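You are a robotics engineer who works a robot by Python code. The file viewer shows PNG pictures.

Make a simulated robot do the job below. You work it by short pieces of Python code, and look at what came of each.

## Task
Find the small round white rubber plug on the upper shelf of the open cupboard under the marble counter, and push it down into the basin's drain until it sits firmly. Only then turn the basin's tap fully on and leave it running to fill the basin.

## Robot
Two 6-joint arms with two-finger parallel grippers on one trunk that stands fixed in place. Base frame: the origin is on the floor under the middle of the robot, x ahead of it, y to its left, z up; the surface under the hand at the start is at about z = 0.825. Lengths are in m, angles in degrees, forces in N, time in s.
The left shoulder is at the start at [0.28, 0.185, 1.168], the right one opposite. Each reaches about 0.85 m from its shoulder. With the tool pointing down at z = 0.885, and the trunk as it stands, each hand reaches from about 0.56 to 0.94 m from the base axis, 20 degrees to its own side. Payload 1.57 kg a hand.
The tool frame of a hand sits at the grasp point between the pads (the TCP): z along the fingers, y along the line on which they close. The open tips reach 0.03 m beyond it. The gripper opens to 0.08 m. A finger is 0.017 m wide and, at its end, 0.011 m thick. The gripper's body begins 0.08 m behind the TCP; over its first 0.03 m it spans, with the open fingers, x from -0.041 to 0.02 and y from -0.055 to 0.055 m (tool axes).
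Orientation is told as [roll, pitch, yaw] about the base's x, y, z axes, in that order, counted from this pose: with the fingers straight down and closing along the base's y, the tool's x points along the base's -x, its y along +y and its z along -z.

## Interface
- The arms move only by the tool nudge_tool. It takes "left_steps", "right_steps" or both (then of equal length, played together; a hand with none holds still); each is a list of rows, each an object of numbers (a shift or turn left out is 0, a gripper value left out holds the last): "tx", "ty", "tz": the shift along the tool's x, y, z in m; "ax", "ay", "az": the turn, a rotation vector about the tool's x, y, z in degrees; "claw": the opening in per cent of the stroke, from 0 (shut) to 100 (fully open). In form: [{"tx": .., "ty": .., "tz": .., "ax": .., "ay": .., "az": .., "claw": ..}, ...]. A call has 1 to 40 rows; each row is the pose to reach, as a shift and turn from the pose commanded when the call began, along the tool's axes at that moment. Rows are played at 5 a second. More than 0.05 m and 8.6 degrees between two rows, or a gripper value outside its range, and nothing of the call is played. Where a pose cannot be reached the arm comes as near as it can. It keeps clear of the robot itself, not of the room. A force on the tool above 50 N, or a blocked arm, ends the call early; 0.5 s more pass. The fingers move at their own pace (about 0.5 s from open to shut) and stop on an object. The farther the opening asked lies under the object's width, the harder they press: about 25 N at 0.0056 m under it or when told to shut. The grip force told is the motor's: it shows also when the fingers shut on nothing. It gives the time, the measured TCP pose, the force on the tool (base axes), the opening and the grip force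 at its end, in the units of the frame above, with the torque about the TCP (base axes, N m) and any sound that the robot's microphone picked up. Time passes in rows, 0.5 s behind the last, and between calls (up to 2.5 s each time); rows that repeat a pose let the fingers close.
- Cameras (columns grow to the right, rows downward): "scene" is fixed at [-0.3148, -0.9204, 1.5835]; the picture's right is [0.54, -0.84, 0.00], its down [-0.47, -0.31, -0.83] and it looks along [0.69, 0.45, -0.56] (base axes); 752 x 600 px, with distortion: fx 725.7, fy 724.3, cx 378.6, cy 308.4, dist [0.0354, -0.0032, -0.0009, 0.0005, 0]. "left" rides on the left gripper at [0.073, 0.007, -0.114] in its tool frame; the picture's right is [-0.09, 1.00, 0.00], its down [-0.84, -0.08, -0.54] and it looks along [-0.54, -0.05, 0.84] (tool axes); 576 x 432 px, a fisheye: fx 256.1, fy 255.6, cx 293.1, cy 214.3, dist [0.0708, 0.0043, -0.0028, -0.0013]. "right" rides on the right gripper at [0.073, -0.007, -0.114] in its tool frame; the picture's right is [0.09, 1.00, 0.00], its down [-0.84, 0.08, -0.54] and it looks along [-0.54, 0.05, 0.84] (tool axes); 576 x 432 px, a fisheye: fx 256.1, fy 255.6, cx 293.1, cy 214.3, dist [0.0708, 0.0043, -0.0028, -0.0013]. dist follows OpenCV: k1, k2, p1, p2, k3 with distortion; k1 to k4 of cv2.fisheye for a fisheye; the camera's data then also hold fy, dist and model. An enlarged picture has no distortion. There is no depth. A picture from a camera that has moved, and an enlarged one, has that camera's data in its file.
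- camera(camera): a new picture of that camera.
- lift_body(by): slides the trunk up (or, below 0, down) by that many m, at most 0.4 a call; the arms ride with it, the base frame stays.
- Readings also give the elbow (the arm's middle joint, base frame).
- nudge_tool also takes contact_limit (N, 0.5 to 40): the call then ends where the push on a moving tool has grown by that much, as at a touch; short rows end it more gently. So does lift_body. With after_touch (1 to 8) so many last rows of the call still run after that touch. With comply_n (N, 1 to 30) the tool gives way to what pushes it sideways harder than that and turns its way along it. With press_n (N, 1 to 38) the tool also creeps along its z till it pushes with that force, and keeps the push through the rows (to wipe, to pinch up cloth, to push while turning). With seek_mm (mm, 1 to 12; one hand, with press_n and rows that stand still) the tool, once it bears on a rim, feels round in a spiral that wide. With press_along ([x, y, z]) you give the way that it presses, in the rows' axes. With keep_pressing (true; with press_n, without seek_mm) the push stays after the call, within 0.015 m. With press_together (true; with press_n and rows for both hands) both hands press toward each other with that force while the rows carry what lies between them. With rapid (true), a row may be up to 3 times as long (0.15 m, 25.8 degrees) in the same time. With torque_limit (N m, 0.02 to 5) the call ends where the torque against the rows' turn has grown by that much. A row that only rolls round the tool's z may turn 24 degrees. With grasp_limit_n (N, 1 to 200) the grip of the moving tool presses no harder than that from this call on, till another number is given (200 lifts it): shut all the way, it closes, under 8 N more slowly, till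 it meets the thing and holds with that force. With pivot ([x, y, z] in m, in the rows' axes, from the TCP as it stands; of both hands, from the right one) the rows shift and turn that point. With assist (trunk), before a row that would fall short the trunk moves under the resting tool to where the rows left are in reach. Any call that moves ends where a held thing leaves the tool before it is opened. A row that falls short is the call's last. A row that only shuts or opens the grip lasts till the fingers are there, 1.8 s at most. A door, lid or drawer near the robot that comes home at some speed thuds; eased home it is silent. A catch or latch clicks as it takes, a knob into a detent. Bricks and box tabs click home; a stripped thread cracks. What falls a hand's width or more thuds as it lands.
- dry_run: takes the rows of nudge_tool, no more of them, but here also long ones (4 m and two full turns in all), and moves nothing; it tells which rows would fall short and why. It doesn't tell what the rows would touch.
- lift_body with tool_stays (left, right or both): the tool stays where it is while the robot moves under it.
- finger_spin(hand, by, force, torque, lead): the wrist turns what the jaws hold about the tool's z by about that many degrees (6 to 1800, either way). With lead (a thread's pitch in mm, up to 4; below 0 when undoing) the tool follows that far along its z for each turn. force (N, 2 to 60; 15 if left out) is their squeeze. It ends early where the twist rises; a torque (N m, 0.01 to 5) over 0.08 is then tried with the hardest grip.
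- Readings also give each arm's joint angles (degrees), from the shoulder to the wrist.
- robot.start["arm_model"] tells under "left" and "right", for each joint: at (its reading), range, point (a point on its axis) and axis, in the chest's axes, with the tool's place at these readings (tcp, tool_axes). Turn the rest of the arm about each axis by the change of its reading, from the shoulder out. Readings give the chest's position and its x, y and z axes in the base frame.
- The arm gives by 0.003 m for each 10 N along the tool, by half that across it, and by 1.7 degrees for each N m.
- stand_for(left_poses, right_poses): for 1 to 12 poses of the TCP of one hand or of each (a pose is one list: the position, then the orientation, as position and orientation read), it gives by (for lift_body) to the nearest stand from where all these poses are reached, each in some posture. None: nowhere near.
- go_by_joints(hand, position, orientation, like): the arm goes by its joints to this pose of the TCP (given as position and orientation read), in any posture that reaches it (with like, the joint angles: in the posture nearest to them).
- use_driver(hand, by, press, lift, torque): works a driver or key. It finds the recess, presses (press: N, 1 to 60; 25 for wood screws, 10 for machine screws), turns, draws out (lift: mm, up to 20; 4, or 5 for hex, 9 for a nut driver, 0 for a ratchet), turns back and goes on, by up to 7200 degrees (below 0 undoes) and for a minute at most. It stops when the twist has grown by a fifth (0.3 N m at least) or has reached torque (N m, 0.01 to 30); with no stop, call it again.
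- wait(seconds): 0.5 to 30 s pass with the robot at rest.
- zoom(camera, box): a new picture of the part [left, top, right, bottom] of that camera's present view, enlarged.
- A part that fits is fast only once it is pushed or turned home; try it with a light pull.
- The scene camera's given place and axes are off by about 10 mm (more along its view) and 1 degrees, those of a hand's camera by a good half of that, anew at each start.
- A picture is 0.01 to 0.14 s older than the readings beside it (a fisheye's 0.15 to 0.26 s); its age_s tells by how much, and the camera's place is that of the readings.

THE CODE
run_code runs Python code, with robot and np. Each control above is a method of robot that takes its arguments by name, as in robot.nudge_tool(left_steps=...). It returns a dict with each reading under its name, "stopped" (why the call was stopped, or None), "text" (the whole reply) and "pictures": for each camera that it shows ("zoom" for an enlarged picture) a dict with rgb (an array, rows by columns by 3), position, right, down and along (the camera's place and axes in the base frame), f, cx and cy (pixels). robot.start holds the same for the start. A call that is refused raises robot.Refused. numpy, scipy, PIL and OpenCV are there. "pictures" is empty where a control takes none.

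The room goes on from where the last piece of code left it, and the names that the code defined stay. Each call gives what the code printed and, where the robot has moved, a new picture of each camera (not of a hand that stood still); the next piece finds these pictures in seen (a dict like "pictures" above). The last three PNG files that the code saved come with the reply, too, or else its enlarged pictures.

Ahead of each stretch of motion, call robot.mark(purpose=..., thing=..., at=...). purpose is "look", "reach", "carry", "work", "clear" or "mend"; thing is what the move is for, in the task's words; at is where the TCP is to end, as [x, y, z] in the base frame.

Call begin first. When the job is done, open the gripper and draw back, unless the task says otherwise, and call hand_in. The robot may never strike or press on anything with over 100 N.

Request:
begin()

```text
The code runs in /workdir/runs/start0.
t: 0.0
left_position: [0.5492, 0.073, 1.1712]
left_orientation: [0.1, 0.0, 0.0]
left_ft_force: [-1.0, 0.3, 0.0]
left_moment: [-0.01, 0.01, -0.02]
left_gripper_width: 0.0803
left_grasp_force: 0.0
left_joint angles: [-22.6, -3.4, 0.0, 120.8, 0.0, 62.6, 22.6]
left_elbow: [0.2946, 0.1764, 1.4967]
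right_position: [0.5344, -0.2915, 1.0977]
right_orientation: [0.0, 0.0, 0.0]
right_ft_force: [-0.2, 0.4, 0.2]
right_moment: [-0.01, -0.02, 0.06]
right_gripper_width: 0.0798
right_grasp_force: 0.1
right_joint angles: [22.8, 0.6, 0.0, 132.6, 0.0, 46.8, -22.8]
right_elbow: [0.3146, -0.1999, 1.4986]
trunk travel left (down, up): [-0.763, 0.227]
chest position: [0.2789, -0.0004, 1.1676]
chest axes: [[1.0, 0.0, -0.0001], [0.0, 1.0, 0.0], [0.0001, 0.0, 1.0]]
at 0 s; pictures: scene, right, left
```

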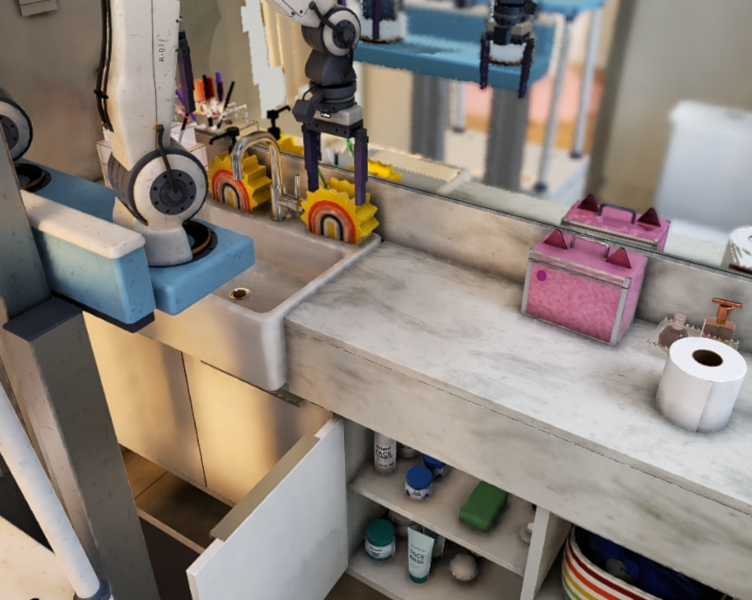

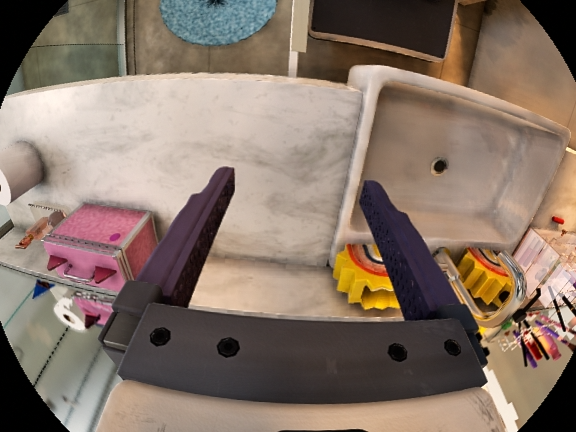

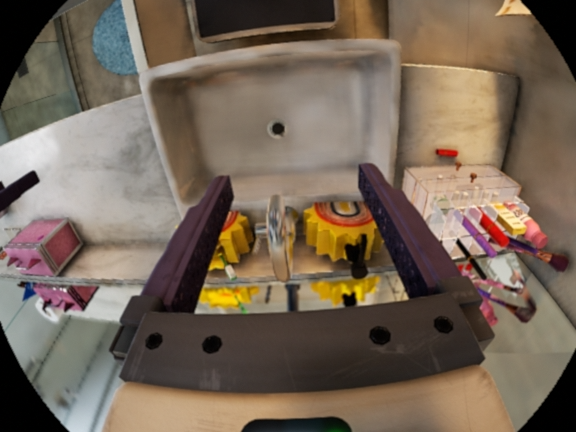

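```python
print(robot.start.keys())
import json
print(robot.start["arm_model"])
for k,v in robot.start["pictures"].items():
    print(k,{a:b for a,b in v.items() if a!='rgb'})
from PIL import Image
z=robot.zoom(camera="scene",box=[330,420,570,600])
print(z['text'])
Image.fromarray(z['pictures']['zoom']['rgb']).save('a.png')
z2=robot.zoom(camera="scene",box=[190,110,390,320])
Image.fromarray(z2['pictures']['zoom']['rgb']).save('b.png')
z3=robot.zoom(camera="left",box=[200,100,380,300])
Image.fromarray(z3['pictures']['zoom']['rgb']).save('c.png')
```

```text
dict_keys(['stopped', 'text', 't', 'left_position', 'left_orientation', 'left_ft_force', 'left_moment', 'left_gripper_width', 'left_grasp_force', 'left_joint angles', 'left_elbow', 'right_position', 'right_orientation', 'right_ft_force', 'right_moment', 'right_gripper_width', 'right_grasp_force', 'right_joint angles', 'right_elbow', 'trunk travel left (down, up)', 'chest position', 'chest axes', 'pictures', 'arm_model'])
{'left': {'at': [-22.63, -3.43, 0.0, 120.79, 0.0, 62.64, 22.63], 'range': [[-112.0, 112.0], [-18.0, 155.0], [0.0, 0.0], [2.0, 147.0], [-164.0, 164.0], [-115.0, 115.0], [-172.0, 172.0]], 'point': [[-0.0001, 0.185, -0.0999], [-0.0001, 0.185, 0.0001], [-0.0055, 0.1873, 0.0985], [0.0145, 0.179, 0.3302], [0.106, 0.1408, 0.3189], [0.2684, 0.0731, 0.2279], [0.2684, 0.0731, 0.1579]], 'axis': [[-0.0001, 0.0, 1.0], [0.3848, 0.923, 0.0], [0.0, 0.0, 0.0], [0.3848, 0.923, 0.0], [-0.8198, 0.3418, 0.4595], [0.3848, 0.923, 0.0001], [-0.0001, 0.0, 1.0]], 'slides': [False, False, False, False, False, False, False], 'tcp': [0.2684, 0.0731, 0.0029], 'tool_axes': [[-1.0, 0.0, -0.0001], [0.0, 1.0, 0.0], [0.0001, 0.0, -1.0]]}, 'right': {'at': [22.77, 0.62, 0.0, 132.56, 0.0, 46.82, -22.77], 'range': [[-112.0, 112.0], [-18.0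, 155.0], [0.0, 0.0], [2.0, 147.0], [-164.0, 164.0], [-115.0, 115.0], [-172.0, 172.0]], 'point': [[-0.0001, -0.185, -0.0999], [-0.0001, -0.185, 0.0001], [0.0009, -0.1854, 0.0987], [0.0359, -0.2001, 0.3283], [0.121, -0.2358, 0.2904], [0.2542, -0.2917, 0.1548], [0.2542, -0.2917, 0.0848]], 'axis': [[0.0001, 0.0, -1.0], [0.387, 0.9221, 0.0], [0.0, 0.0, 0.0], [0.387, 0.9221, 0.0], [0.6724, -0.2822, -0.6843], [0.387, 0.9221, 0.0], [0.0001, -0.0001, -1.0]], 'slides': [False, False, False, False, False, False, False], 'tcp': [0.2543, -0.2917, -0.0702], 'tool_axes': [[-1.0, -0.0001, -0.0001], [-0.0001, 1.0, -0.0001], [0.0001, -0.0001, -1.0]]}}
scene {'position': array([-0.3148, -0.9204,  1.5835]), 'right': array([ 0.5425, -0.8401,  0.    ]), 'down': array([-0.4724, -0.3051, -0.8269]), 'along': array([ 0.6946,  0.4486, -0.5624]), 'f': 725.7, 'cx': 378.6, 'cy': 308.4, 'fy': 724.3, 'dist': array([ 0.0354, -0.0032, -0.0009,  0.0005,  0.    ]), 'model': 'radial', 'age_s': 0.092}
right {'position': array([ 0.461 , -0.2985,  1.2116]), 'right': array([-9.230e-02,  9.957e-01,  2.000e-04]), 'down': array([0.8364, 0.0775, 0.5427]), 'along': array([ 0.5402,  0.0502, -0.84  ]), 'f': 256.1, 'cx': 293.1, 'cy': 214.3, 'fy': 255.6, 'dist': array([ 0.0708,  0.0043, -0.0028, -0.0013]), 'model': 'fisheye', 'age_s': 0.208}
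left {'position': array([0.4755, 0.0801, 1.285 ]), 'right': array([ 9.020e-02,  9.959e-01, -4.000e-04]), 'down': array([ 0.8366, -0.0756,  0.5425]), 'along': array([ 0.5402, -0.0494, -0.84  ]), 'f': 256.1, 'cx': 293.1, 'cy': 214.3, 'fy': 255.6, 'dist': array([ 0.0708,  0.0043, -0.0028, -0.0013]), 'model': 'fisheye', 'age_s': 0.219}
3.14 times; it has an f, cx and cy of its own
at 0 s; pictures: a.png, b.png, c.png
```

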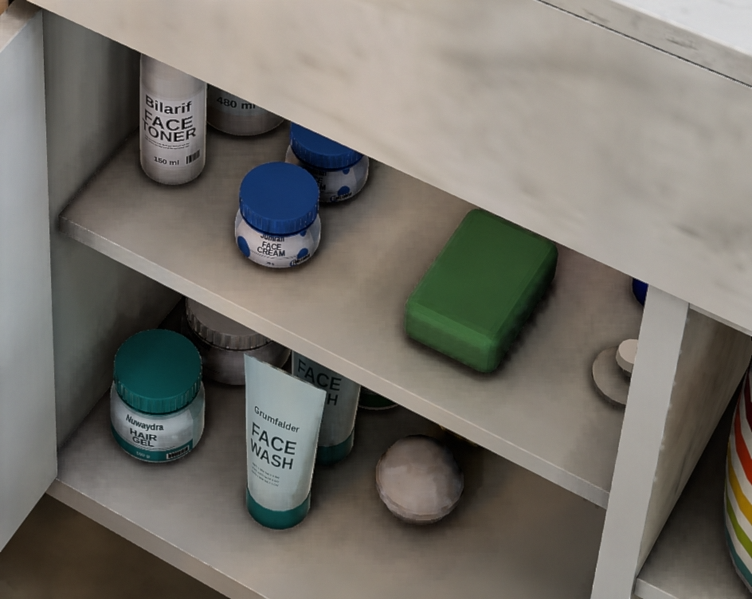

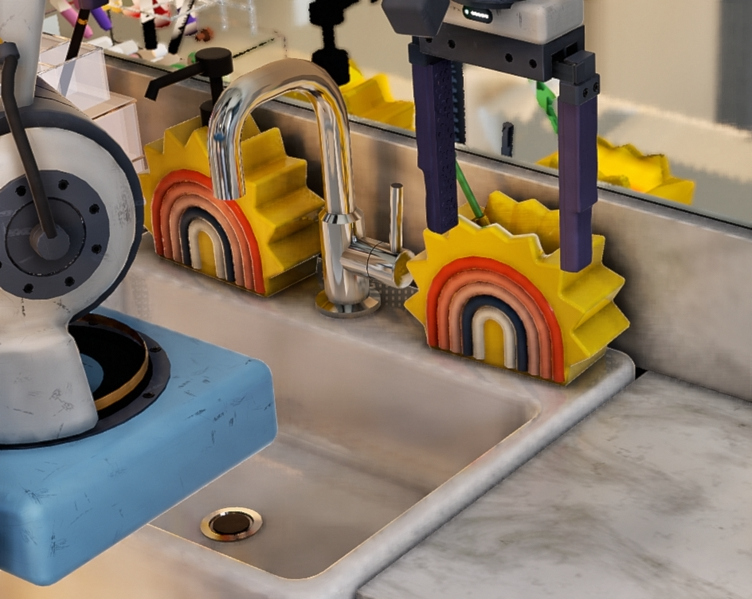

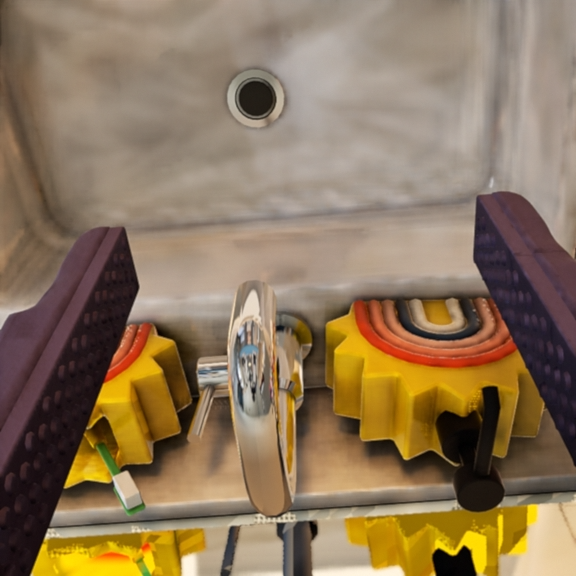

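```python
import cv2
from scipy.spatial.transform import Rotation as Rot
np.set_printoptions(precision=4,suppress=True)
def ray(p,u,v):
    fx=p['f']; fy=p.get('fy',fx)
    K=np.array([[fx,0,p['cx']],[0,fy,p['cy']],[0,0,1.]])
    m=p.get('model',None)
    pt=np.array([[[u,v]]],float)
    if m=='fisheye':
        xd=(u-p['cx'])/fx; yd=(v-p['cy'])/fy; td=np.hypot(xd,yd); k=p['dist']; t=td
        for i in range(30):
            t=t-(t*(1+k[0]*t**2+k[1]*t**4+k[2]*t**6+k[3]*t**8)-td)/(1+3*k[0]*t**2+5*k[1]*t**4+7*k[2]*t**6+9*k[3]*t**8)
        s=np.sin(t)/max(td,1e-9); x,y,zz=xd*s,yd*s,np.cos(t)
    elif m=='radial':
        x,y=cv2.undistortPoints(pt,K,np.array(p['dist']))[0,0]; zz=1
    else:
        x,y=(u-p['cx'])/fx,(v-p['cy'])/fy; zz=1
    d=x*np.array(p['right'])+y*np.array(p['down'])+zz*np.array(p['along'])
    return np.array(p['position'],float),d/np.linalg.norm(d)
def proj(p,P):
    d=np.array(P,float)-p['position']; x,y,zz=d@p['right'],d@p['down'],d@p['along']
    fx=p['f']; fy=p.get('fy',fx); m=p.get('model',None)
    if m=='fisheye':
        r=np.hypot(x,y); t=np.arctan2(r,zz); k=p['dist']
        td=t*(1+k[0]*t**2+k[1]*t**4+k[2]*t**6+k[3]*t**8); a,b=x/r*td,y/r*td
    elif m=='radial':
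        x/=zz;y/=zz;k=p['dist'];r2=x*x+y*y;c=1+k[0]*r2+k[1]*r2*r2+k[4]*r2**3
        a=x*c+2*k[2]*x*y+k[3]*(r2+2*x*x); b=y*c+k[2]*(r2+2*y*y)+2*k[3]*x*y
    else: a,b=x/zz,y/zz
    return np.array([p['cx']+fx*a,p['cy']+fy*b])
def tri(*rays):
    A=np.zeros((3,3));b=np.zeros(3)
    for o,d in rays:
        M=np.eye(3)-np.outer(d,d);A+=M;b+=M@o
    P=np.linalg.solve(A,b)
    return P,[round(float(np.linalg.norm(np.cross(P-o,d))),4) for o,d in rays]
def hit(r,ax,val):
    o,d=r; return o+d*(val-o[ax])/d[ax]
S0=robot.start['pictures']['scene'];L0=robot.start['pictures']['left'];R0=robot.start['pictures']['right']
Za=z['pictures']['zoom'];Zb=z2['pictures']['zoom'];Zc=z3['pictures']['zoom']
print({a:b for a,b in Zc.items() if a!='rgb'})
print('drain',tri(ray(Zb,231,523),ray(Zc,255,98),ray(R0,439,166)))
print('drain LR',tri(ray(Zc,255,98),ray(R0,439,166)))
print('lever tip',tri(ray(Zb,397,185),ray(Zc,194,437)))
print('lever base',tri(ray(Zb,396,250),ray(Zc,208,390)))
def zm(cam,box,name=None):
    r=robot.zoom(camera=cam,box=box)['pictures']['zoom']
    if name: Image.fromarray(r['rgb']).save(name)
    return r
Zd=zm('right',[250,0,430,135],'a.png')
Ze=zm('scene',[170,300,420,600],'b.png')
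Zf=zm('scene',[470,480,590,580],'c.png')
```

```text
{'position': array([0.4755, 0.0801, 1.285 ]), 'right': array([ 0.0902,  0.9959, -0.0004]), 'down': array([ 0.8366, -0.0756,  0.5425]), 'along': array([ 0.5402, -0.0494, -0.84  ]), 'f': 678.9, 'cx': 297.4, 'cy': 332.5, 'age_s': 0.219}
drain (array([0.6111, 0.0321, 0.7385]), [0.0029, 0.0054, 0.0034])
drain LR (array([0.6116, 0.0336, 0.7323]), [0.0038, 0.0038])
lever tip (array([ 0.767 , -0.0155,  0.9594]), [0.0077, 0.0077])
lever base (array([ 0.7666, -0.0117,  0.9085]), [0.006, 0.006])
at 0 s; pictures: a.png, b.png, c.png
```

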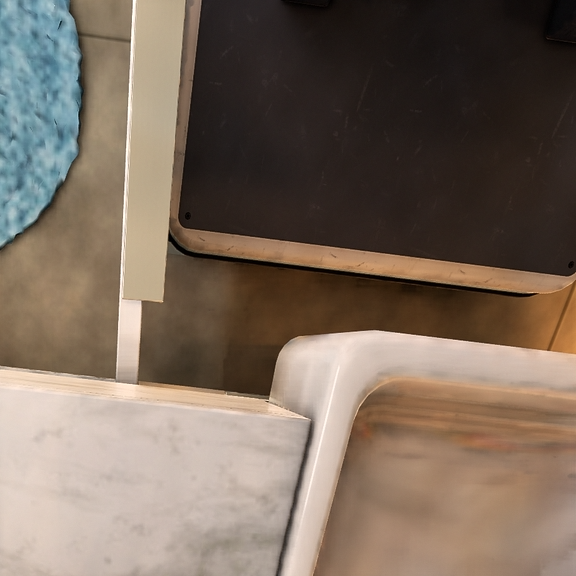

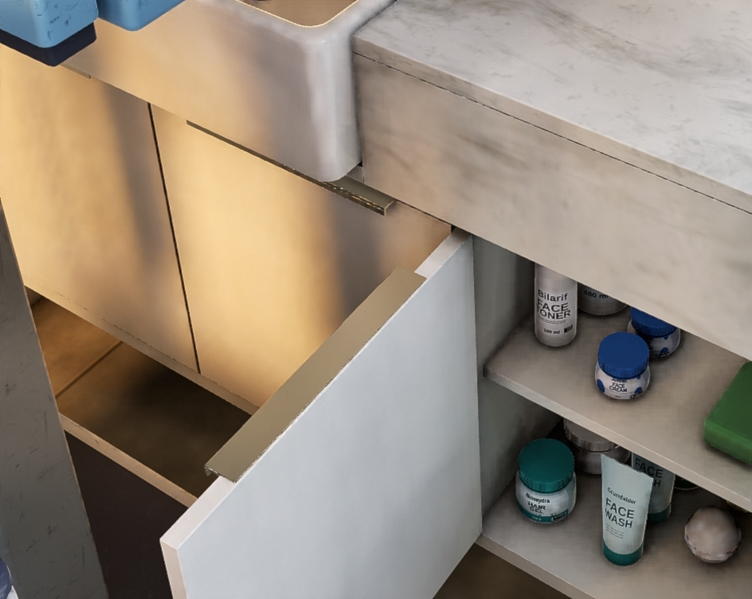

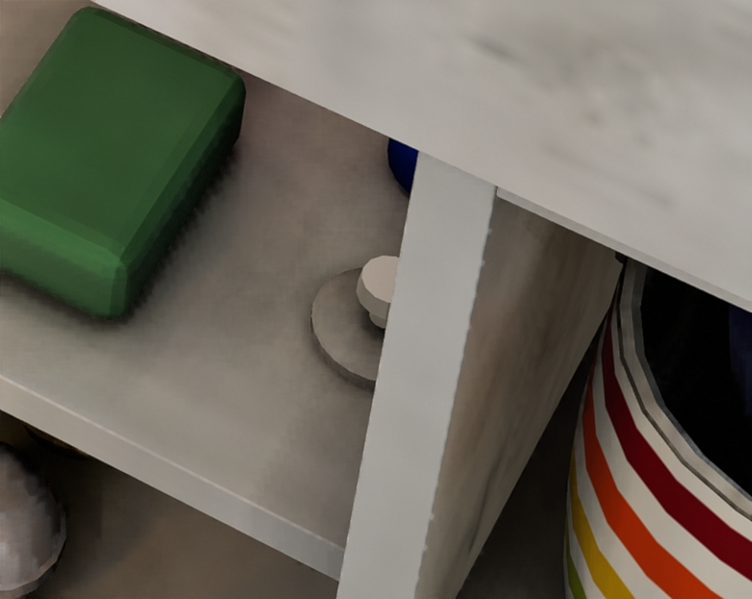

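```python
print('counter corner',tri(ray(Ze,353,37),ray(Zd,310,418)))
print('handle end near hinge',tri(ray(Ze,427,277),ray(Zd,122,298)), tri(ray(Ze,398,267),ray(Zd,163,302)))
for uv in [(285,318),(400,368),(520,421),(751,522)]:
    print('edge',hit(ray(S0,*uv),2,0.825))
for uv in [(353,37),(751,194)]: print('edge Ze',hit(ray(Ze,*uv),2,0.825))
for uv in [(310,418),(0,391)]: print('edge Zd',hit(ray(Zd,*uv),2,0.825))
for x in [0.46,0.47,0.48,0.49,0.5]:
    print(x,'apron bottom',hit(ray(Ze,363,180),0,x),hit(ray(Ze,474,235),0,x),hit(ray(Ze,751,362),0,x),hit(ray(Zf,418,151),0,x),hit(ray(Zf,496,186),0,x))
for x in [0.48,0.49,0.5,0.51,0.52]:
    print(x,'shelf front L',hit(ray(Za,60,217),0,x),'R',hit(ray(Za,608,493),0,x),'bottom L',hit(ray(Za,50,480),0,x),'div',hit(ray(Za,648,287),0,x),hit(ray(Za,593,599),0,x))
```

```text
counter corner (array([ 0.4878, -0.1979,  0.8366]), [0.0015, 0.0015])
handle end near hinge (array([ 0.4356, -0.3074,  0.641 ]), [0.0022, 0.0022]) (array([ 0.4346, -0.2755,  0.6378]), [0.0015, 0.0015])
edge [ 0.5033 -0.189   0.825 ]
edge [ 0.4934 -0.4407  0.825 ]
edge [ 0.4833 -0.6591  0.825 ]
edge [ 0.4703 -0.9831  0.825 ]
edge Ze [ 0.5008 -0.1882  0.825 ]
edge Ze [ 0.5025 -0.5877  0.825 ]
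edge Zd [ 0.4878 -0.1935  0.825 ]
edge Zd [ 0.4905 -0.3665  0.825 ]
0.46 apron bottom [ 0.46   -0.2214  0.6995] [ 0.46   -0.3471  0.6938] [ 0.46   -0.6203  0.6927] [ 0.46   -0.7127  0.6938] [ 0.46   -0.7341  0.6939]
0.47 apron bottom [ 0.47   -0.2124  0.6881] [ 0.47   -0.3397  0.6823] [ 0.47   -0.6165  0.6812] [ 0.47   -0.71    0.6823] [ 0.47   -0.7317  0.6825]
0.48 apron bottom [ 0.48   -0.2034  0.6767] [ 0.48   -0.3323  0.6708] [ 0.48   -0.6126  0.6697] [ 0.48   -0.7073  0.6708] [ 0.48   -0.7293  0.671 ]
0.49 apron bottom [ 0.49   -0.1943  0.6653] [ 0.49   -0.3249  0.6594] [ 0.49   -0.6087  0.6582] [ 0.49   -0.7046  0.6593] [ 0.49   -0.7269  0.6595]
0.5 apron bottom [ 0.5    -0.1853  0.6539] [ 0.5    -0.3175  0.6479] [ 0.5    -0.6048  0.6467] [ 0.5    -0.702   0.6478] [ 0.5    -0.7245  0.648 ]
0.48 shelf front L [ 0.48   -0.3383  0.4998] R [ 0.48   -0.7061  0.4994] bottom L [ 0.48   -0.3223  0.226 ] div [ 0.48   -0.7076  0.6689] [ 0.48   -0.7084  0.4034]
0.49 shelf front L [ 0.49   -0.331   0.4862] R [ 0.49   -0.7034  0.4858] bottom L [ 0.49   -0.3147  0.2089] div [ 0.49   -0.7049  0.6574] [ 0.49   -0.7058  0.3886]
0.5 shelf front L [ 0.5    -0.3237  0.4725] R [ 0.5    -0.7007  0.4722] bottom L [ 0.5    -0.3072  0.1918] div [ 0.5    -0.7022  0.6459] [ 0.5    -0.7031  0.3737]
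0.51 shelf front L [ 0.51   -0.3163  0.4589] R [ 0.51   -0.698   0.4585] bottom L [ 0.51   -0.2997  0.1747] div [ 0.51   -0.6995  0.6344] [ 0.51   -0.7004  0.3589]
0.52 shelf front L [ 0.52   -0.309   0.4453] R [ 0.52   -0.6953  0.4449] bottom L [ 0.52   -0.2922  0.1577] div [ 0.52   -0.6969  0.6229] [ 0.52   -0.6978  0.344 ]
at 0 s; pictures: none, as the robot has not moved
```

```python
Tg=zm('scene',[225,125,345,235],'a.png')
Th=zm('left',[235,185,315,290],'b.png')
Ti=zm('right',[420,235,540,340],'c.png')
for zz in (0.45,0.46,0.47,0.48):
    print(zz,hit(ray(Zf,311,315),2,zz+0.008),hit(ray(Zf,385,279),2,zz+0.024),hit(ray(Zf,118,320),2,zz))
```

```text
0.45 [ 0.5852 -0.6551  0.458 ] [ 0.5978 -0.6727  0.474 ] [ 0.5565 -0.6024  0.45  ]
0.46 [ 0.5772 -0.6574  0.468 ] [ 0.5896 -0.6749  0.484 ] [ 0.5488 -0.6052  0.46  ]
0.47 [ 0.5692 -0.6598  0.478 ] [ 0.5814 -0.6772  0.494 ] [ 0.5412 -0.6081  0.47  ]
0.48 [ 0.5612 -0.6621  0.488 ] [ 0.5732 -0.6794  0.504 ] [ 0.5335 -0.6109  0.48  ]
at 0 s; pictures: a.png, b.png, c.png
```

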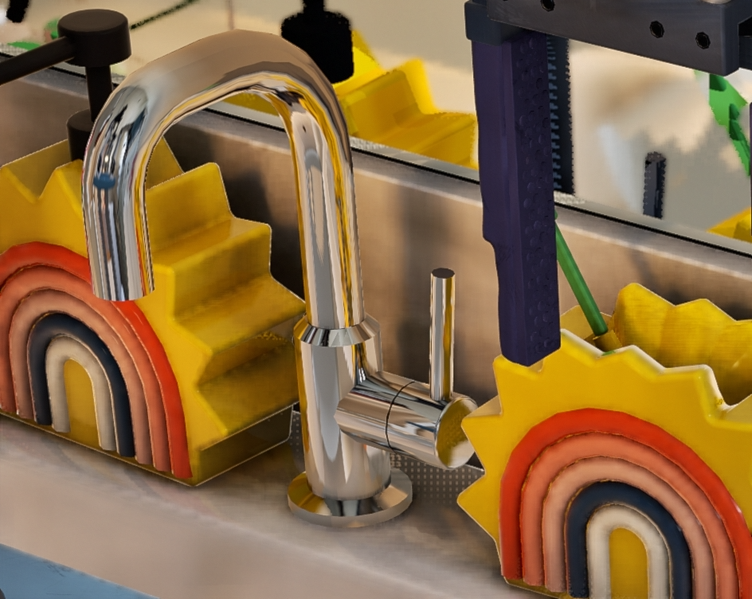

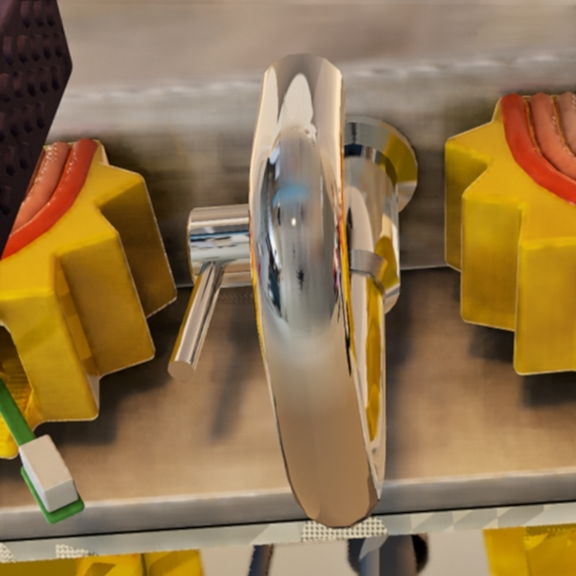

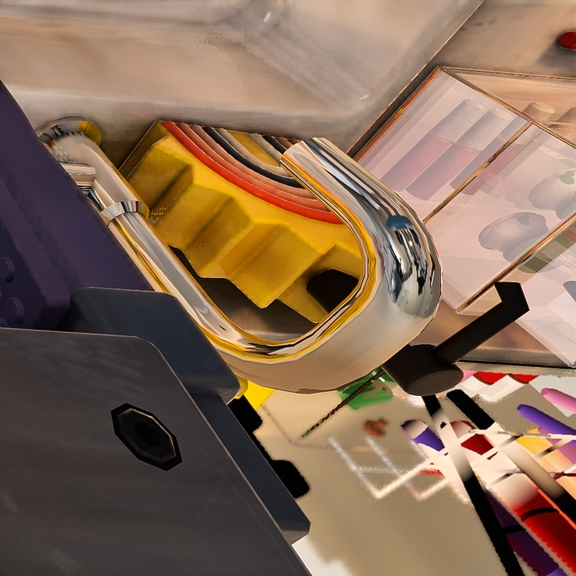

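```python
Ra=zm('right',[190,100,470,310],'a.png')
Sb=zm('scene',[500,200,680,360],'b.png')
Rb=zm('right',[30,185,170,310],'c.png')
```

```text
at 0 s; pictures: a.png, b.png, c.png
```

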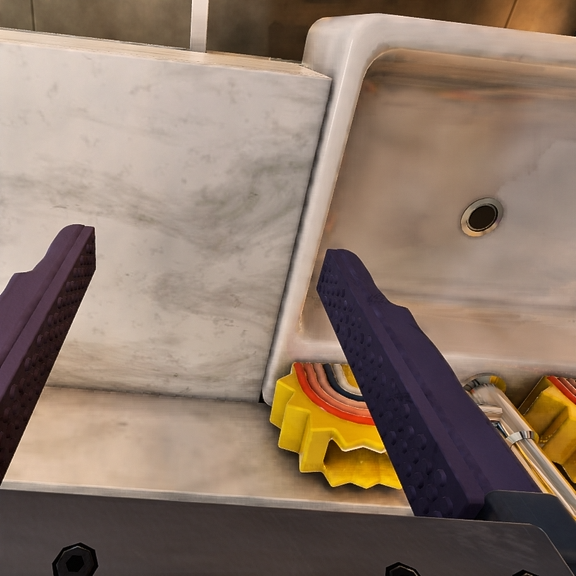

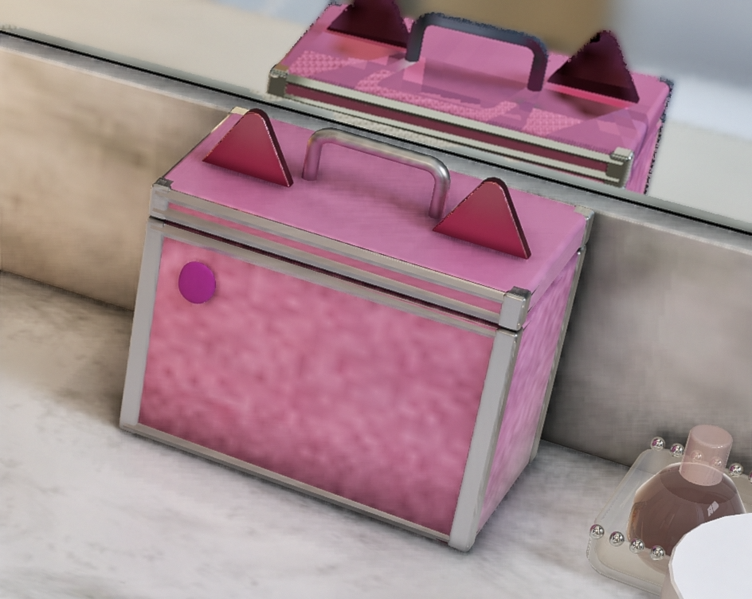

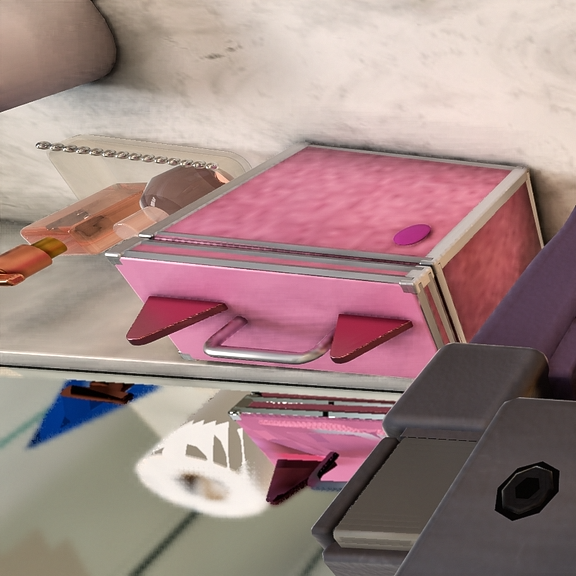

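```python
La=zm('left',[110,30,410,270],'a.png')
Sc=zm('scene',[280,90,400,215],'b.png')
Rc=zm('right',[205,140,395,240],'c.png')
print({a:b for a,b in Rc.items() if a!='rgb'},Rc['rgb'].shape)
```

```text
{'position': array([ 0.461 , -0.2985,  1.2116]), 'right': array([-0.0923,  0.9957,  0.0002]), 'down': array([0.8364, 0.0775, 0.5427]), 'along': array([ 0.5402,  0.0502, -0.84  ]), 'f': 730.4, 'cx': 265.3, 'cy': 362.7, 'age_s': 0.208} (576, 576, 3)
at 0 s; pictures: a.png, b.png, c.png
```

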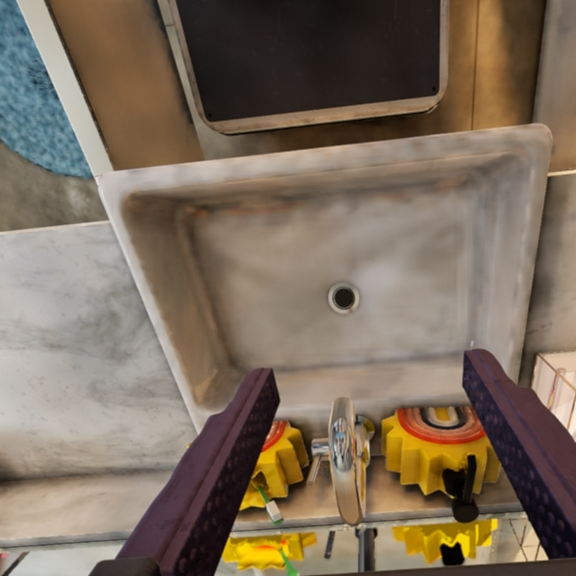

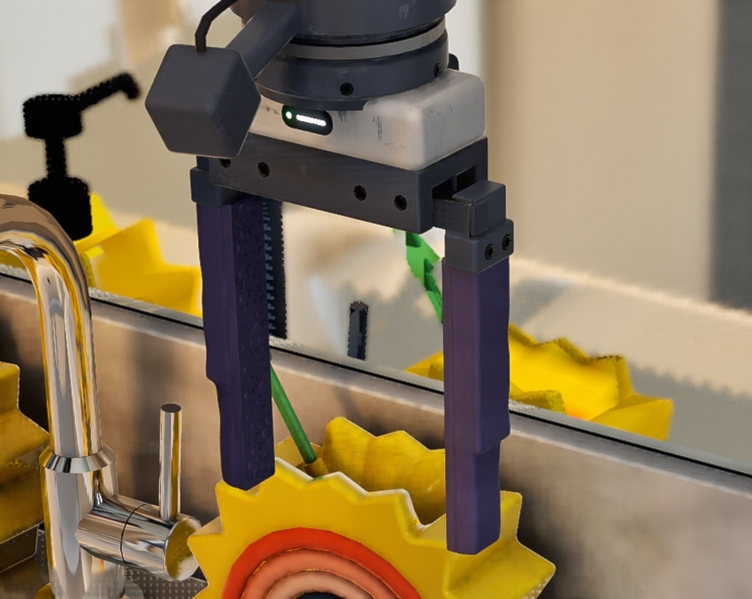

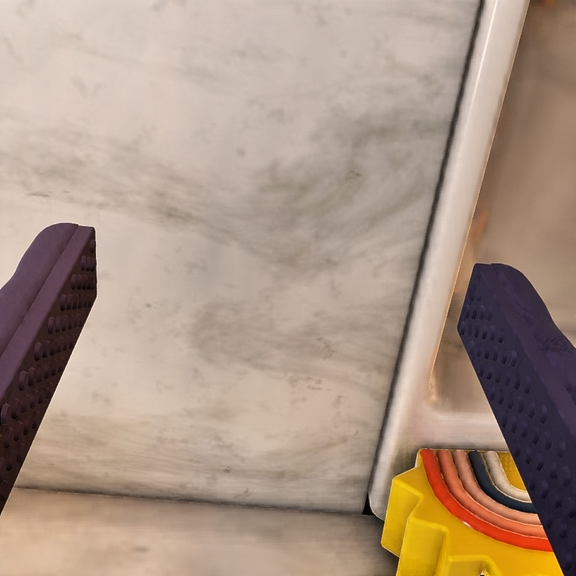

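```python
R_ref=np.diag([-1.,1,-1])
def Rm(rpy): return Rot.from_euler('xyz',rpy,degrees=True).as_matrix()@R_ref
def rpy_of(R): return Rot.from_matrix(R@R_ref).as_euler('xyz',degrees=True)
st=robot.start
pR=np.array(st['right_position']);RR=Rm(st['right_orientation'])
pL=np.array(st['left_position']);RL=Rm(st['left_orientation'])
for x in (0.0085,-0.0085):
    for y in (-0.04,0.04,-0.051,0.051):
        print(x,y,proj(Rc,pR+RR@[x,y,0.03]),proj(Sc,pR+RR@[x,y,0.03]),proj(Zc,pL+RL@[x,y,0.03]))
print(RR.T@(R0['position']-pR),RL.T@(L0['position']-pL))
```

```text
0.0085 -0.04 [ 81.2439 237.8581] [442.8737 587.5385] [122.0296 247.0085]
0.0085 0.04 [453.4613 269.6334] [246.5537 529.0229] [467.8909 218.4817]
0.0085 -0.051 [ 28.5432 233.3592] [470.8401 595.8742] [ 75.8585 250.8167]
0.0085 0.051 [503.1693 273.8768] [220.4943 521.2556] [516.8784 214.4411]
-0.0085 -0.04 [ 84.5731 308.406 ] [472.1035 567.8825] [137.8521 309.3107]
-0.0085 0.04 [436.3006 336.7472] [276.8537 510.5444] [464.6821 283.9366]
-0.0085 -0.051 [ 34.8544 304.3998] [499.9074 576.0475] [ 94.1501 312.7036]
-0.0085 0.051 [483.3483 340.5382] [250.9271 502.9307] [510.8978 280.3485]
[ 0.0734 -0.007  -0.1139] [ 0.0737  0.0073 -0.1138]
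at 0 s; pictures: none, as the robot has not moved
```

```python
from scipy.optimize import least_squares
CAMS=['scene','left','right']; E={c:np.zeros(6) for c in CAMS}
def corr(p,c,e=None):
    e=E[c] if e is None else e
    M=np.array([p['right'],p['down'],p['along']]).T
    M2=M@Rot.from_rotvec(e[3:]).as_matrix()
    q=dict(p); q['position']=np.array(p['position'])+M@e[:3]; q['right'],q['down'],q['along']=M2.T
    return q
OBS=[];KN=[]
def ob(name,*items):
    for it in items: OBS.append((name,)+it)
ob('drain',('scene',Zb,231,523),('left',Zc,255.5,98),('right',Ra,481.5,217))
ob('levertip',('scene',Tg,443,272),('left',Th,181,370))
ob('ccorner',('scene',Ze,353,37),('right',Zd,310,418))
ob('pump',('scene',Tg,95,23),('left',Zc,478,489),('right',Ti,437,380))
ob('dot',('scene',Sb,197,283),('right',Rb,412,235))
ob('boxbl',('scene',Sb,121,428),('right',Rb,528,168))
ob('ear1',('scene',Sb,258,110),('right',Rb,337,362))
ob('ear2',('scene',Sb,496,179),('right',Rb,130,343))
ob('h1',('scene',Ze,427,277),('right',Zd,122,298))
ob('h2',('scene',Ze,398,267),('right',Zd,163,302))
ob('spout',('scene',Tg,124,287),('left',Th,304,82),('right',Ti,302,153))
for tp,uv in [([.0085,-.04,.03],(95,228)),([-.0085,-.04,.03],(97,297)),([.0085,.04,.03],(474,264)),([-.0085,.04,.03],(457,328))]:
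    KN.append(('right',Rc,uv[0],uv[1],pR+RR@tp,4))
for tp,uv in [([.0085,-.04,.03],(124,227)),([-.0085,-.04,.03],(139,288)),([.0085,.04,.03],(477,196)),([-.0085,.04,.03],(474,260))]:
    KN.append(('left',Zc,uv[0],uv[1],pL+RL@tp,4))
for tp,uv in [([.0085,-.04,.03],(448,550)),([-.0085,-.051,.03],(499,538)),([.0085,.051,.03],(225,485)),([-.0085,.04,.03],(274,473))]:
    KN.append(('scene',Sc,uv[0],uv[1],pR+RR@tp,6))
PT={}
def BA(verbose=True):
    names=sorted(set(o[0] for o in OBS))
    P0=[tri(*[ray(corr(o[2],o[1]),o[3],o[4]) for o in OBS if o[0]==n])[0] for n in names]
    x0=np.concatenate([E[c] for c in CAMS]+P0)
    sig=np.array([.007,.007,.012]+[np.radians(.7)]*3+([.0035]*3+[np.radians(.4)]*3)*2)
    def res(x):
        e={c:x[6*i:6*i+6] for i,c in enumerate(CAMS)};P=dict(zip(names,x[18:].reshape(-1,3)))
        r=[x[:18]/sig]
        for n,c,p,u,v in OBS:
            s=max(0.7,p['f']*0.0008/np.linalg.norm(P[n]-p['position']))
            r.append((proj(corr(p,c,e[c]),P[n])-[u,v])/s)
        for c,p,u,v,X,s in KN: r.append((proj(corr(p,c,e[c]),X)-[u,v])/s)
        return np.concatenate(r)
    s=least_squares(res,x0,loss='soft_l1',x_scale=0.01)
    for i,c in enumerate(CAMS): E[c]=s.x[6*i:6*i+6]
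    PT.update(dict(zip(names,s.x[18:].reshape(-1,3))))
    if verbose:
        for c in CAMS: print(c,E[c][:3],np.degrees(E[c][3:]))
        r=res(s.x)[18:].reshape(-1,2)
        for n in names: print(n,PT[n],[np.round(r[i],1).tolist() for i,o in enumerate(OBS) if o[0]==n])
        print(np.round(r[len(OBS):],1).tolist())
BA()
def sr(p,u,v): return ray(corr(p,'scene'),u,v)
def rr(p,u,v): return ray(corr(p,'right'),u,v)
def lr(p,u,v): return ray(corr(p,'left'),u,v)
zc=PT['ccorner'][2]
for uv in [(353,37),(751,194)]: print('edge Ze',hit(sr(Ze,*uv),2,zc))
for uv in [(310,418),(0,391)]: print('edge Zd',hit(rr(Zd,*uv),2,zc))
for x in [0.48,0.49,0.5]:
    print(x,'apron bottom',hit(sr(Ze,363,180),0,x),hit(sr(Ze,474,235),0,x),hit(sr(Ze,751,362),0,x),hit(sr(Zf,418,151),0,x),hit(sr(Zf,496,186),0,x))
for x in [0.49,0.5,0.51,0.52]:
    print(x,'shelf front L',hit(sr(Za,60,217),0,x),'R',hit(sr(Za,608,493),0,x),'bottom L',hit(sr(Za,50,480),0,x),'div',hit(sr(Za,648,287),0,x),hit(sr(Za,593,599),0,x))
for zz in (0.44,0.45,0.46,0.47,0.48):
    print(zz,hit(sr(Zf,311,315),2,zz+0.008),hit(sr(Zf,385,279),2,zz+0.024),hit(sr(Zf,118,320),2,zz))
```

```text
scene [-0.0006  0.0124  0.0031] [ 0.0403  0.0909 -0.5916]
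left [-0.0014  0.0047  0.0028] [-0.0265  0.0168  0.3948]
right [-0.0026  0.0027  0.0018] [ 0.3218 -0.234  -0.874 ]
boxbl [ 0.7331 -0.5526  0.8254] [[-0.0, 0.0], [-0.0, 0.0]]
ccorner [ 0.4887 -0.1996  0.8205] [[-0.7, -0.1], [-0.5, 0.2]]
dot [ 0.7301 -0.5798  0.9189] [[0.1, -0.2], [0.1, -0.1]]
drain [0.6158 0.0333 0.7214] [[0.4, -0.0], [0.1, -0.1], [0.2, -0.1]]
ear1 [ 0.7654 -0.5835  0.9937] [[-0.1, 0.2], [-0.0, 0.1]]
ear2 [ 0.7606 -0.694   0.995 ] [[-0.1, 0.3], [-0.0, 0.2]]
h1 [ 0.4348 -0.3154  0.6299] [[-0.1, 0.0], [-0.1, 0.0]]
h2 [ 0.4337 -0.2832  0.626 ] [[0.5, 0.0], [0.3, -0.1]]
levertip [ 0.7716 -0.0165  0.95  ] [[0.3, -0.3], [0.1, -0.4]]
pump [0.7697 0.1528 1.0138] [[-1.6, -0.5], [-0.3, 0.3], [-0.3, -0.2]]
spout [0.6577 0.0397 0.9701] [[0.8, 1.5], [-0.0, 0.3], [0.6, 0.1]]
[[0.4, -0.6], [0.3, 0.1], [-0.5, -0.2], [-1.0, 0.9], [0.0, -0.3], [0.4, 0.6], [-0.2, -0.6], [-0.2, 0.4], [-0.7, -0.1], [0.4, 0.1], [-0.6, -0.5], [0.7, -0.1]]
edge Ze [ 0.4889 -0.2002  0.8205]
edge Ze [ 0.4955 -0.594   0.8205]
edge Zd [ 0.4886 -0.1994  0.8205]
edge Zd [ 0.4933 -0.3741  0.8205]
0.48 apron bottom [ 0.48   -0.2067  0.6616] [ 0.48   -0.3364  0.6573] [ 0.48   -0.6177  0.6598] [ 0.48   -0.7126  0.6621] [ 0.48   -0.7345  0.6625]
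0.49 apron bottom [ 0.49   -0.1977  0.6502] [ 0.49   -0.3291  0.6459] [ 0.49   -0.6139  0.6484] [ 0.49   -0.7099  0.6507] [ 0.49   -0.7322  0.6511]
0.5 apron bottom [ 0.5    -0.1887  0.6388] [ 0.5    -0.3217  0.6345] [ 0.5    -0.6101  0.637 ] [ 0.5    -0.7073  0.6393] [ 0.5    -0.7298  0.6398]
0.49 shelf front L [ 0.49   -0.3372  0.4738] R [ 0.49   -0.7103  0.4786] bottom L [ 0.49   -0.3242  0.1989] div [ 0.49   -0.7102  0.6488] [ 0.49   -0.7135  0.3823]
0.5 shelf front L [ 0.5    -0.33    0.4603] R [ 0.5    -0.7076  0.465 ] bottom L [ 0.5    -0.3168  0.1819] div [ 0.5    -0.7076  0.6374] [ 0.5    -0.7109  0.3676]
0.51 shelf front L [ 0.51   -0.3228  0.4467] R [ 0.51   -0.705   0.4515] bottom L [ 0.51   -0.3094  0.165 ] div [ 0.51   -0.7049  0.626 ] [ 0.51   -0.7083  0.3529]
0.52 shelf front L [ 0.52   -0.3155  0.4331] R [ 0.52   -0.7024  0.438 ] bottom L [ 0.52  -0.302  0.148] div [ 0.52   -0.7023  0.6146] [ 0.52   -0.7058  0.3382]
0.44 [ 0.5874 -0.6611  0.448 ] [ 0.6002 -0.6785  0.464 ] [ 0.5581 -0.6088  0.44  ]
0.45 [ 0.5793 -0.6634  0.458 ] [ 0.5919 -0.6807  0.474 ] [ 0.5503 -0.6115  0.45  ]
0.46 [ 0.5713 -0.6657  0.468 ] [ 0.5836 -0.6829  0.484 ] [ 0.5426 -0.6143  0.46  ]
0.47 [ 0.5632 -0.668   0.478 ] [ 0.5753 -0.6851  0.494 ] [ 0.5348 -0.6171  0.47  ]
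0.48 [ 0.5551 -0.6704  0.488 ] [ 0.567  -0.6873  0.504 ] [ 0.5271 -0.6198  0.48  ]
at 0 s; pictures: none, as the robot has not moved
```

```python
AM=robot.start['arm_model']
def fk(h,q,chest):
    m=AM[h];R=np.eye(3);t=np.zeros(3);pts=[]
    for i in range(7):
        a=np.array(m['axis'][i]);p=np.array(m['point'][i])
        pts.append(R@p+t+chest)
        if np.linalg.norm(a)<.5: continue
        Ri=Rot.from_rotvec(a/np.linalg.norm(a)*np.radians(q[i]-m['at'][i])).as_matrix()
        t=t+R@(p-Ri@p);R=R@Ri
    return R@np.array(m['tcp'])+t+chest,R@np.array(m['tool_axes']).T,np.array(pts)
IDX=[0,1,3,4,5,6]
def ik(h,p,R,chest,q0):
    rg=np.array(AM[h]['range'])[IDX]
    def f(x):
        q=np.zeros(7);q[IDX]=x;a,b,_=fk(h,q,chest)
        return np.r_[(a-p),0.2*Rot.from_matrix(b@R.T).as_rotvec()]
    s=least_squares(f,np.clip(np.array(q0,float)[IDX],rg[:,0]+.01,rg[:,1]-.01),bounds=(rg[:,0],rg[:,1]))
    q=np.zeros(7);q[IDX]=s.x
    return q,float(np.linalg.norm(s.fun))
def RT(tilt,yaw): return Rm([0,-tilt,yaw])
print(RT(55,-25))
ch0=np.array(st['chest position']);qR0=st['right_joint angles']
knob=np.array([.587,-.681,.478])
for dz in (-.15,-.2,-.25):
    ch=ch0+[0,0,dz]
    print('dz',dz)
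    for tilt,yaw,back in [(55,-25,.025),(55,-25,.16),(50,-25,.025),(60,-30,.025)]:
        R=RT(tilt,yaw);p=knob-back*R[:,2]
        q,e=ik('right',p,R,ch,[70,50,80,-60,-40,0]);pts=fk('right',q,ch)[2]
        q2,e2=ik('right',p,R,ch,[70,50,80,90,40,0])
        print(tilt,yaw,back,p,np.round(q),round(e,4),np.round(q2),round(e2,4),'elbow',pts[3],'wrist',pts[5])
Sd=zm('scene',[230,0,430,160],'a.png')
Se=zm('scene',[0,100,300,400],'b.png')
Lb=zm('left',[130,30,410,230],'c.png')
```

```text
[[-0.5198  0.4226  0.7424]
 [ 0.2424  0.9063 -0.3462]
 [-0.8192  0.     -0.5736]]
dz -0.15
Traceback (most recent call last):
  File "code9", line 30, in <module>
    q,e=ik('right',p,R,ch,[70,50,80,-60,-40,0]);pts=fk('right',q,ch)[2]
        ~~^^^^^^^^^^^^^^^^^^^^^^^^^^^^^^^^^^^^^
  File "code9", line 18, in ik
    s=least_squares(f,np.clip(np.array(q0,float)[IDX],rg[:,0]+.01,rg[:,1]-.01),bounds=(rg[:,0],rg[:,1]))
                              ~~~~~~~~~~~~~~~~~~^^^^^
IndexError: index 6 is out of bounds for axis 0 with size 6
at 0 s; pictures: none, as the robot has not moved
```

```python
for dz in (-.15,-.2,-.25):
    ch=ch0+[0,0,dz]
    print('dz',dz)
    for tilt,yaw,back in [(55,-25,.025),(55,-25,.16),(50,-25,.025),(60,-30,.025)]:
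        R=RT(tilt,yaw);p=knob-back*R[:,2]
        q,e=ik('right',p,R,ch,[70,50,0,80,-60,-40,0]);pts=fk('right',q,ch)[2]
        q2,e2=ik('right',p,R,ch,[70,50,0,80,90,40,0])
        q3,e3=ik('right',p,R,ch,[70,50,0,80,-90,40,0])
        print(tilt,yaw,back,p,np.round(q),round(e,4),np.round(q2),round(e2,4),np.round(q3),round(e3,4),'elbow',pts[3],'wrist',pts[5])
Sd=zm('scene',[230,0,430,160],'a.png')
Se=zm('scene',[0,100,300,400],'b.png')
Lb=zm('left',[130,30,410,230],'c.png')
```

```text
dz -0.15
55 -25 0.025 [ 0.5684 -0.6723  0.4923] [ 73. 107.   0.  55. -61. -45.  19.] 0.0 [  73.  107.    0.   55.  119.   45. -161.] 0.0 [ 73. 107.   0.  55. -61. -45.  19.] 0.0 elbow [ 0.366  -0.4765  0.8878] wrist [ 0.4014 -0.5944  0.6213]
55 -25 0.16 [ 0.4682 -0.6256  0.5698] [ 86.  89.   0.  92. -61. -55.  -0.] 0.0 [  87.   89.    0.   88.  112.   53. -172.] 0.0148 [ 86.  89.   0.  92. -61. -55.  -0.] 0.0 elbow [ 0.2991 -0.5142  0.9903] wrist [ 0.3011 -0.5477  0.6988]
50 -25 0.025 [ 0.5696 -0.6729  0.4941] [ 72. 104.   0.  58. -62. -39.  21.] 0.0 [  72.  104.    0.   58.  118.   39. -159.] 0.0 [ 72. 104.   0.  58. -62. -39.  21.] 0.0 elbow [ 0.3746 -0.4806  0.9039] wrist [ 0.4134 -0.6001  0.6386]
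60 -30 0.025 [ 0.5682 -0.6702  0.4905] [ 73. 109.   0.  56. -50. -50.  13.] 0.0 [  73.  109.    0.   56.  130.   50. -167.] 0.0 [ 73. 109.   0.  56. -50. -50.  13.] 0.0 elbow [ 0.3676 -0.4706  0.8763] wrist [ 0.3995 -0.5727  0.6029]
dz -0.2
55 -25 0.025 [ 0.5684 -0.6723  0.4923] [ 73.  96.   0.  70. -57. -47.  14.] 0.0 [  73.   96.    0.   70.  123.   47. -166.] 0.0 [ 73.  96.   0.  70. -57. -47.  14.] 0.0 elbow [ 0.3714 -0.4944  0.8956] wrist [ 0.4014 -0.5945  0.6213]
55 -25 0.16 [ 0.4682 -0.6256  0.5698] [ 86.  80.   0. 101. -61. -55.  -0.] 0.0 [  87.   80.    0.   97.  112.   53. -172.] 0.015 [ 86.  80.   0. 101. -61. -55.  -0.] 0.0 elbow [ 0.2991 -0.5145  0.9904] wrist [ 0.3011 -0.5477  0.6988]
50 -25 0.025 [ 0.5696 -0.6729  0.4941] [ 72.  94.   0.  71. -59. -41.  17.] 0.0 [  72.   94.    0.   71.  121.   41. -163.] 0.0 [ 72.  94.   0.  71. -59. -41.  17.] 0.0 elbow [ 0.3793 -0.495   0.9106] wrist [ 0.4134 -0.6001  0.6386]
60 -30 0.025 [ 0.5682 -0.6702  0.4905] [ 73.  99.   0.  71. -47. -53.   9.] 0.0 [  73.   99.    0.   71.  133.   53. -171.] 0.0 [ 73.  99.   0.  71. -47. -53.   9.] 0.0 elbow [ 0.3739 -0.4906  0.8835] wrist [ 0.3995 -0.5727  0.6029]
dz -0.25
55 -25 0.025 [ 0.5684 -0.6723  0.4923] [ 73.  87.   0.  80. -56. -47.  13.] 0.0 [  73.   87.    0.   80.  124.   47. -167.] 0.0 [ 73.  87.   0.  80. -56. -47.  13.] 0.0 elbow [ 0.3735 -0.5015  0.8983] wrist [ 0.4014 -0.5945  0.6213]
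55 -25 0.16 [ 0.4682 -0.6256  0.5698] [ 86.  71.   0. 108. -62. -55.   1.] 0.0 [  87.   71.    0.  105.  112.   53. -172.] 0.0122 [ 86.  71.   0. 108. -62. -55.   1.] 0.0 elbow [ 0.2986 -0.5074  0.9895] wrist [ 0.3011 -0.5477  0.6988]
50 -25 0.025 [ 0.5696 -0.6729  0.4941] [ 72.  85.   0.  81. -58. -41.  16.] 0.0 [  72.   85.    0.   81.  122.   41. -164.] 0.0 [ 72.  85.   0.  81. -58. -41.  16.] 0.0 elbow [ 0.3808 -0.4997  0.9125] wrist [ 0.4134 -0.6001  0.6386]
60 -30 0.025 [ 0.5682 -0.6702  0.4905] [ 73.  89.   0.  83. -46. -54.   7.] 0.0 [  73.   89.    0.   82.  133.   54. -172.] 0.0023 [ 73.  89.   0.  83. -46. -54.   7.] 0.0 elbow [ 0.3766 -0.4995  0.8863] wrist [ 0.3995 -0.5727  0.6029]
at 0 s; pictures: a.png, b.png, c.png
```

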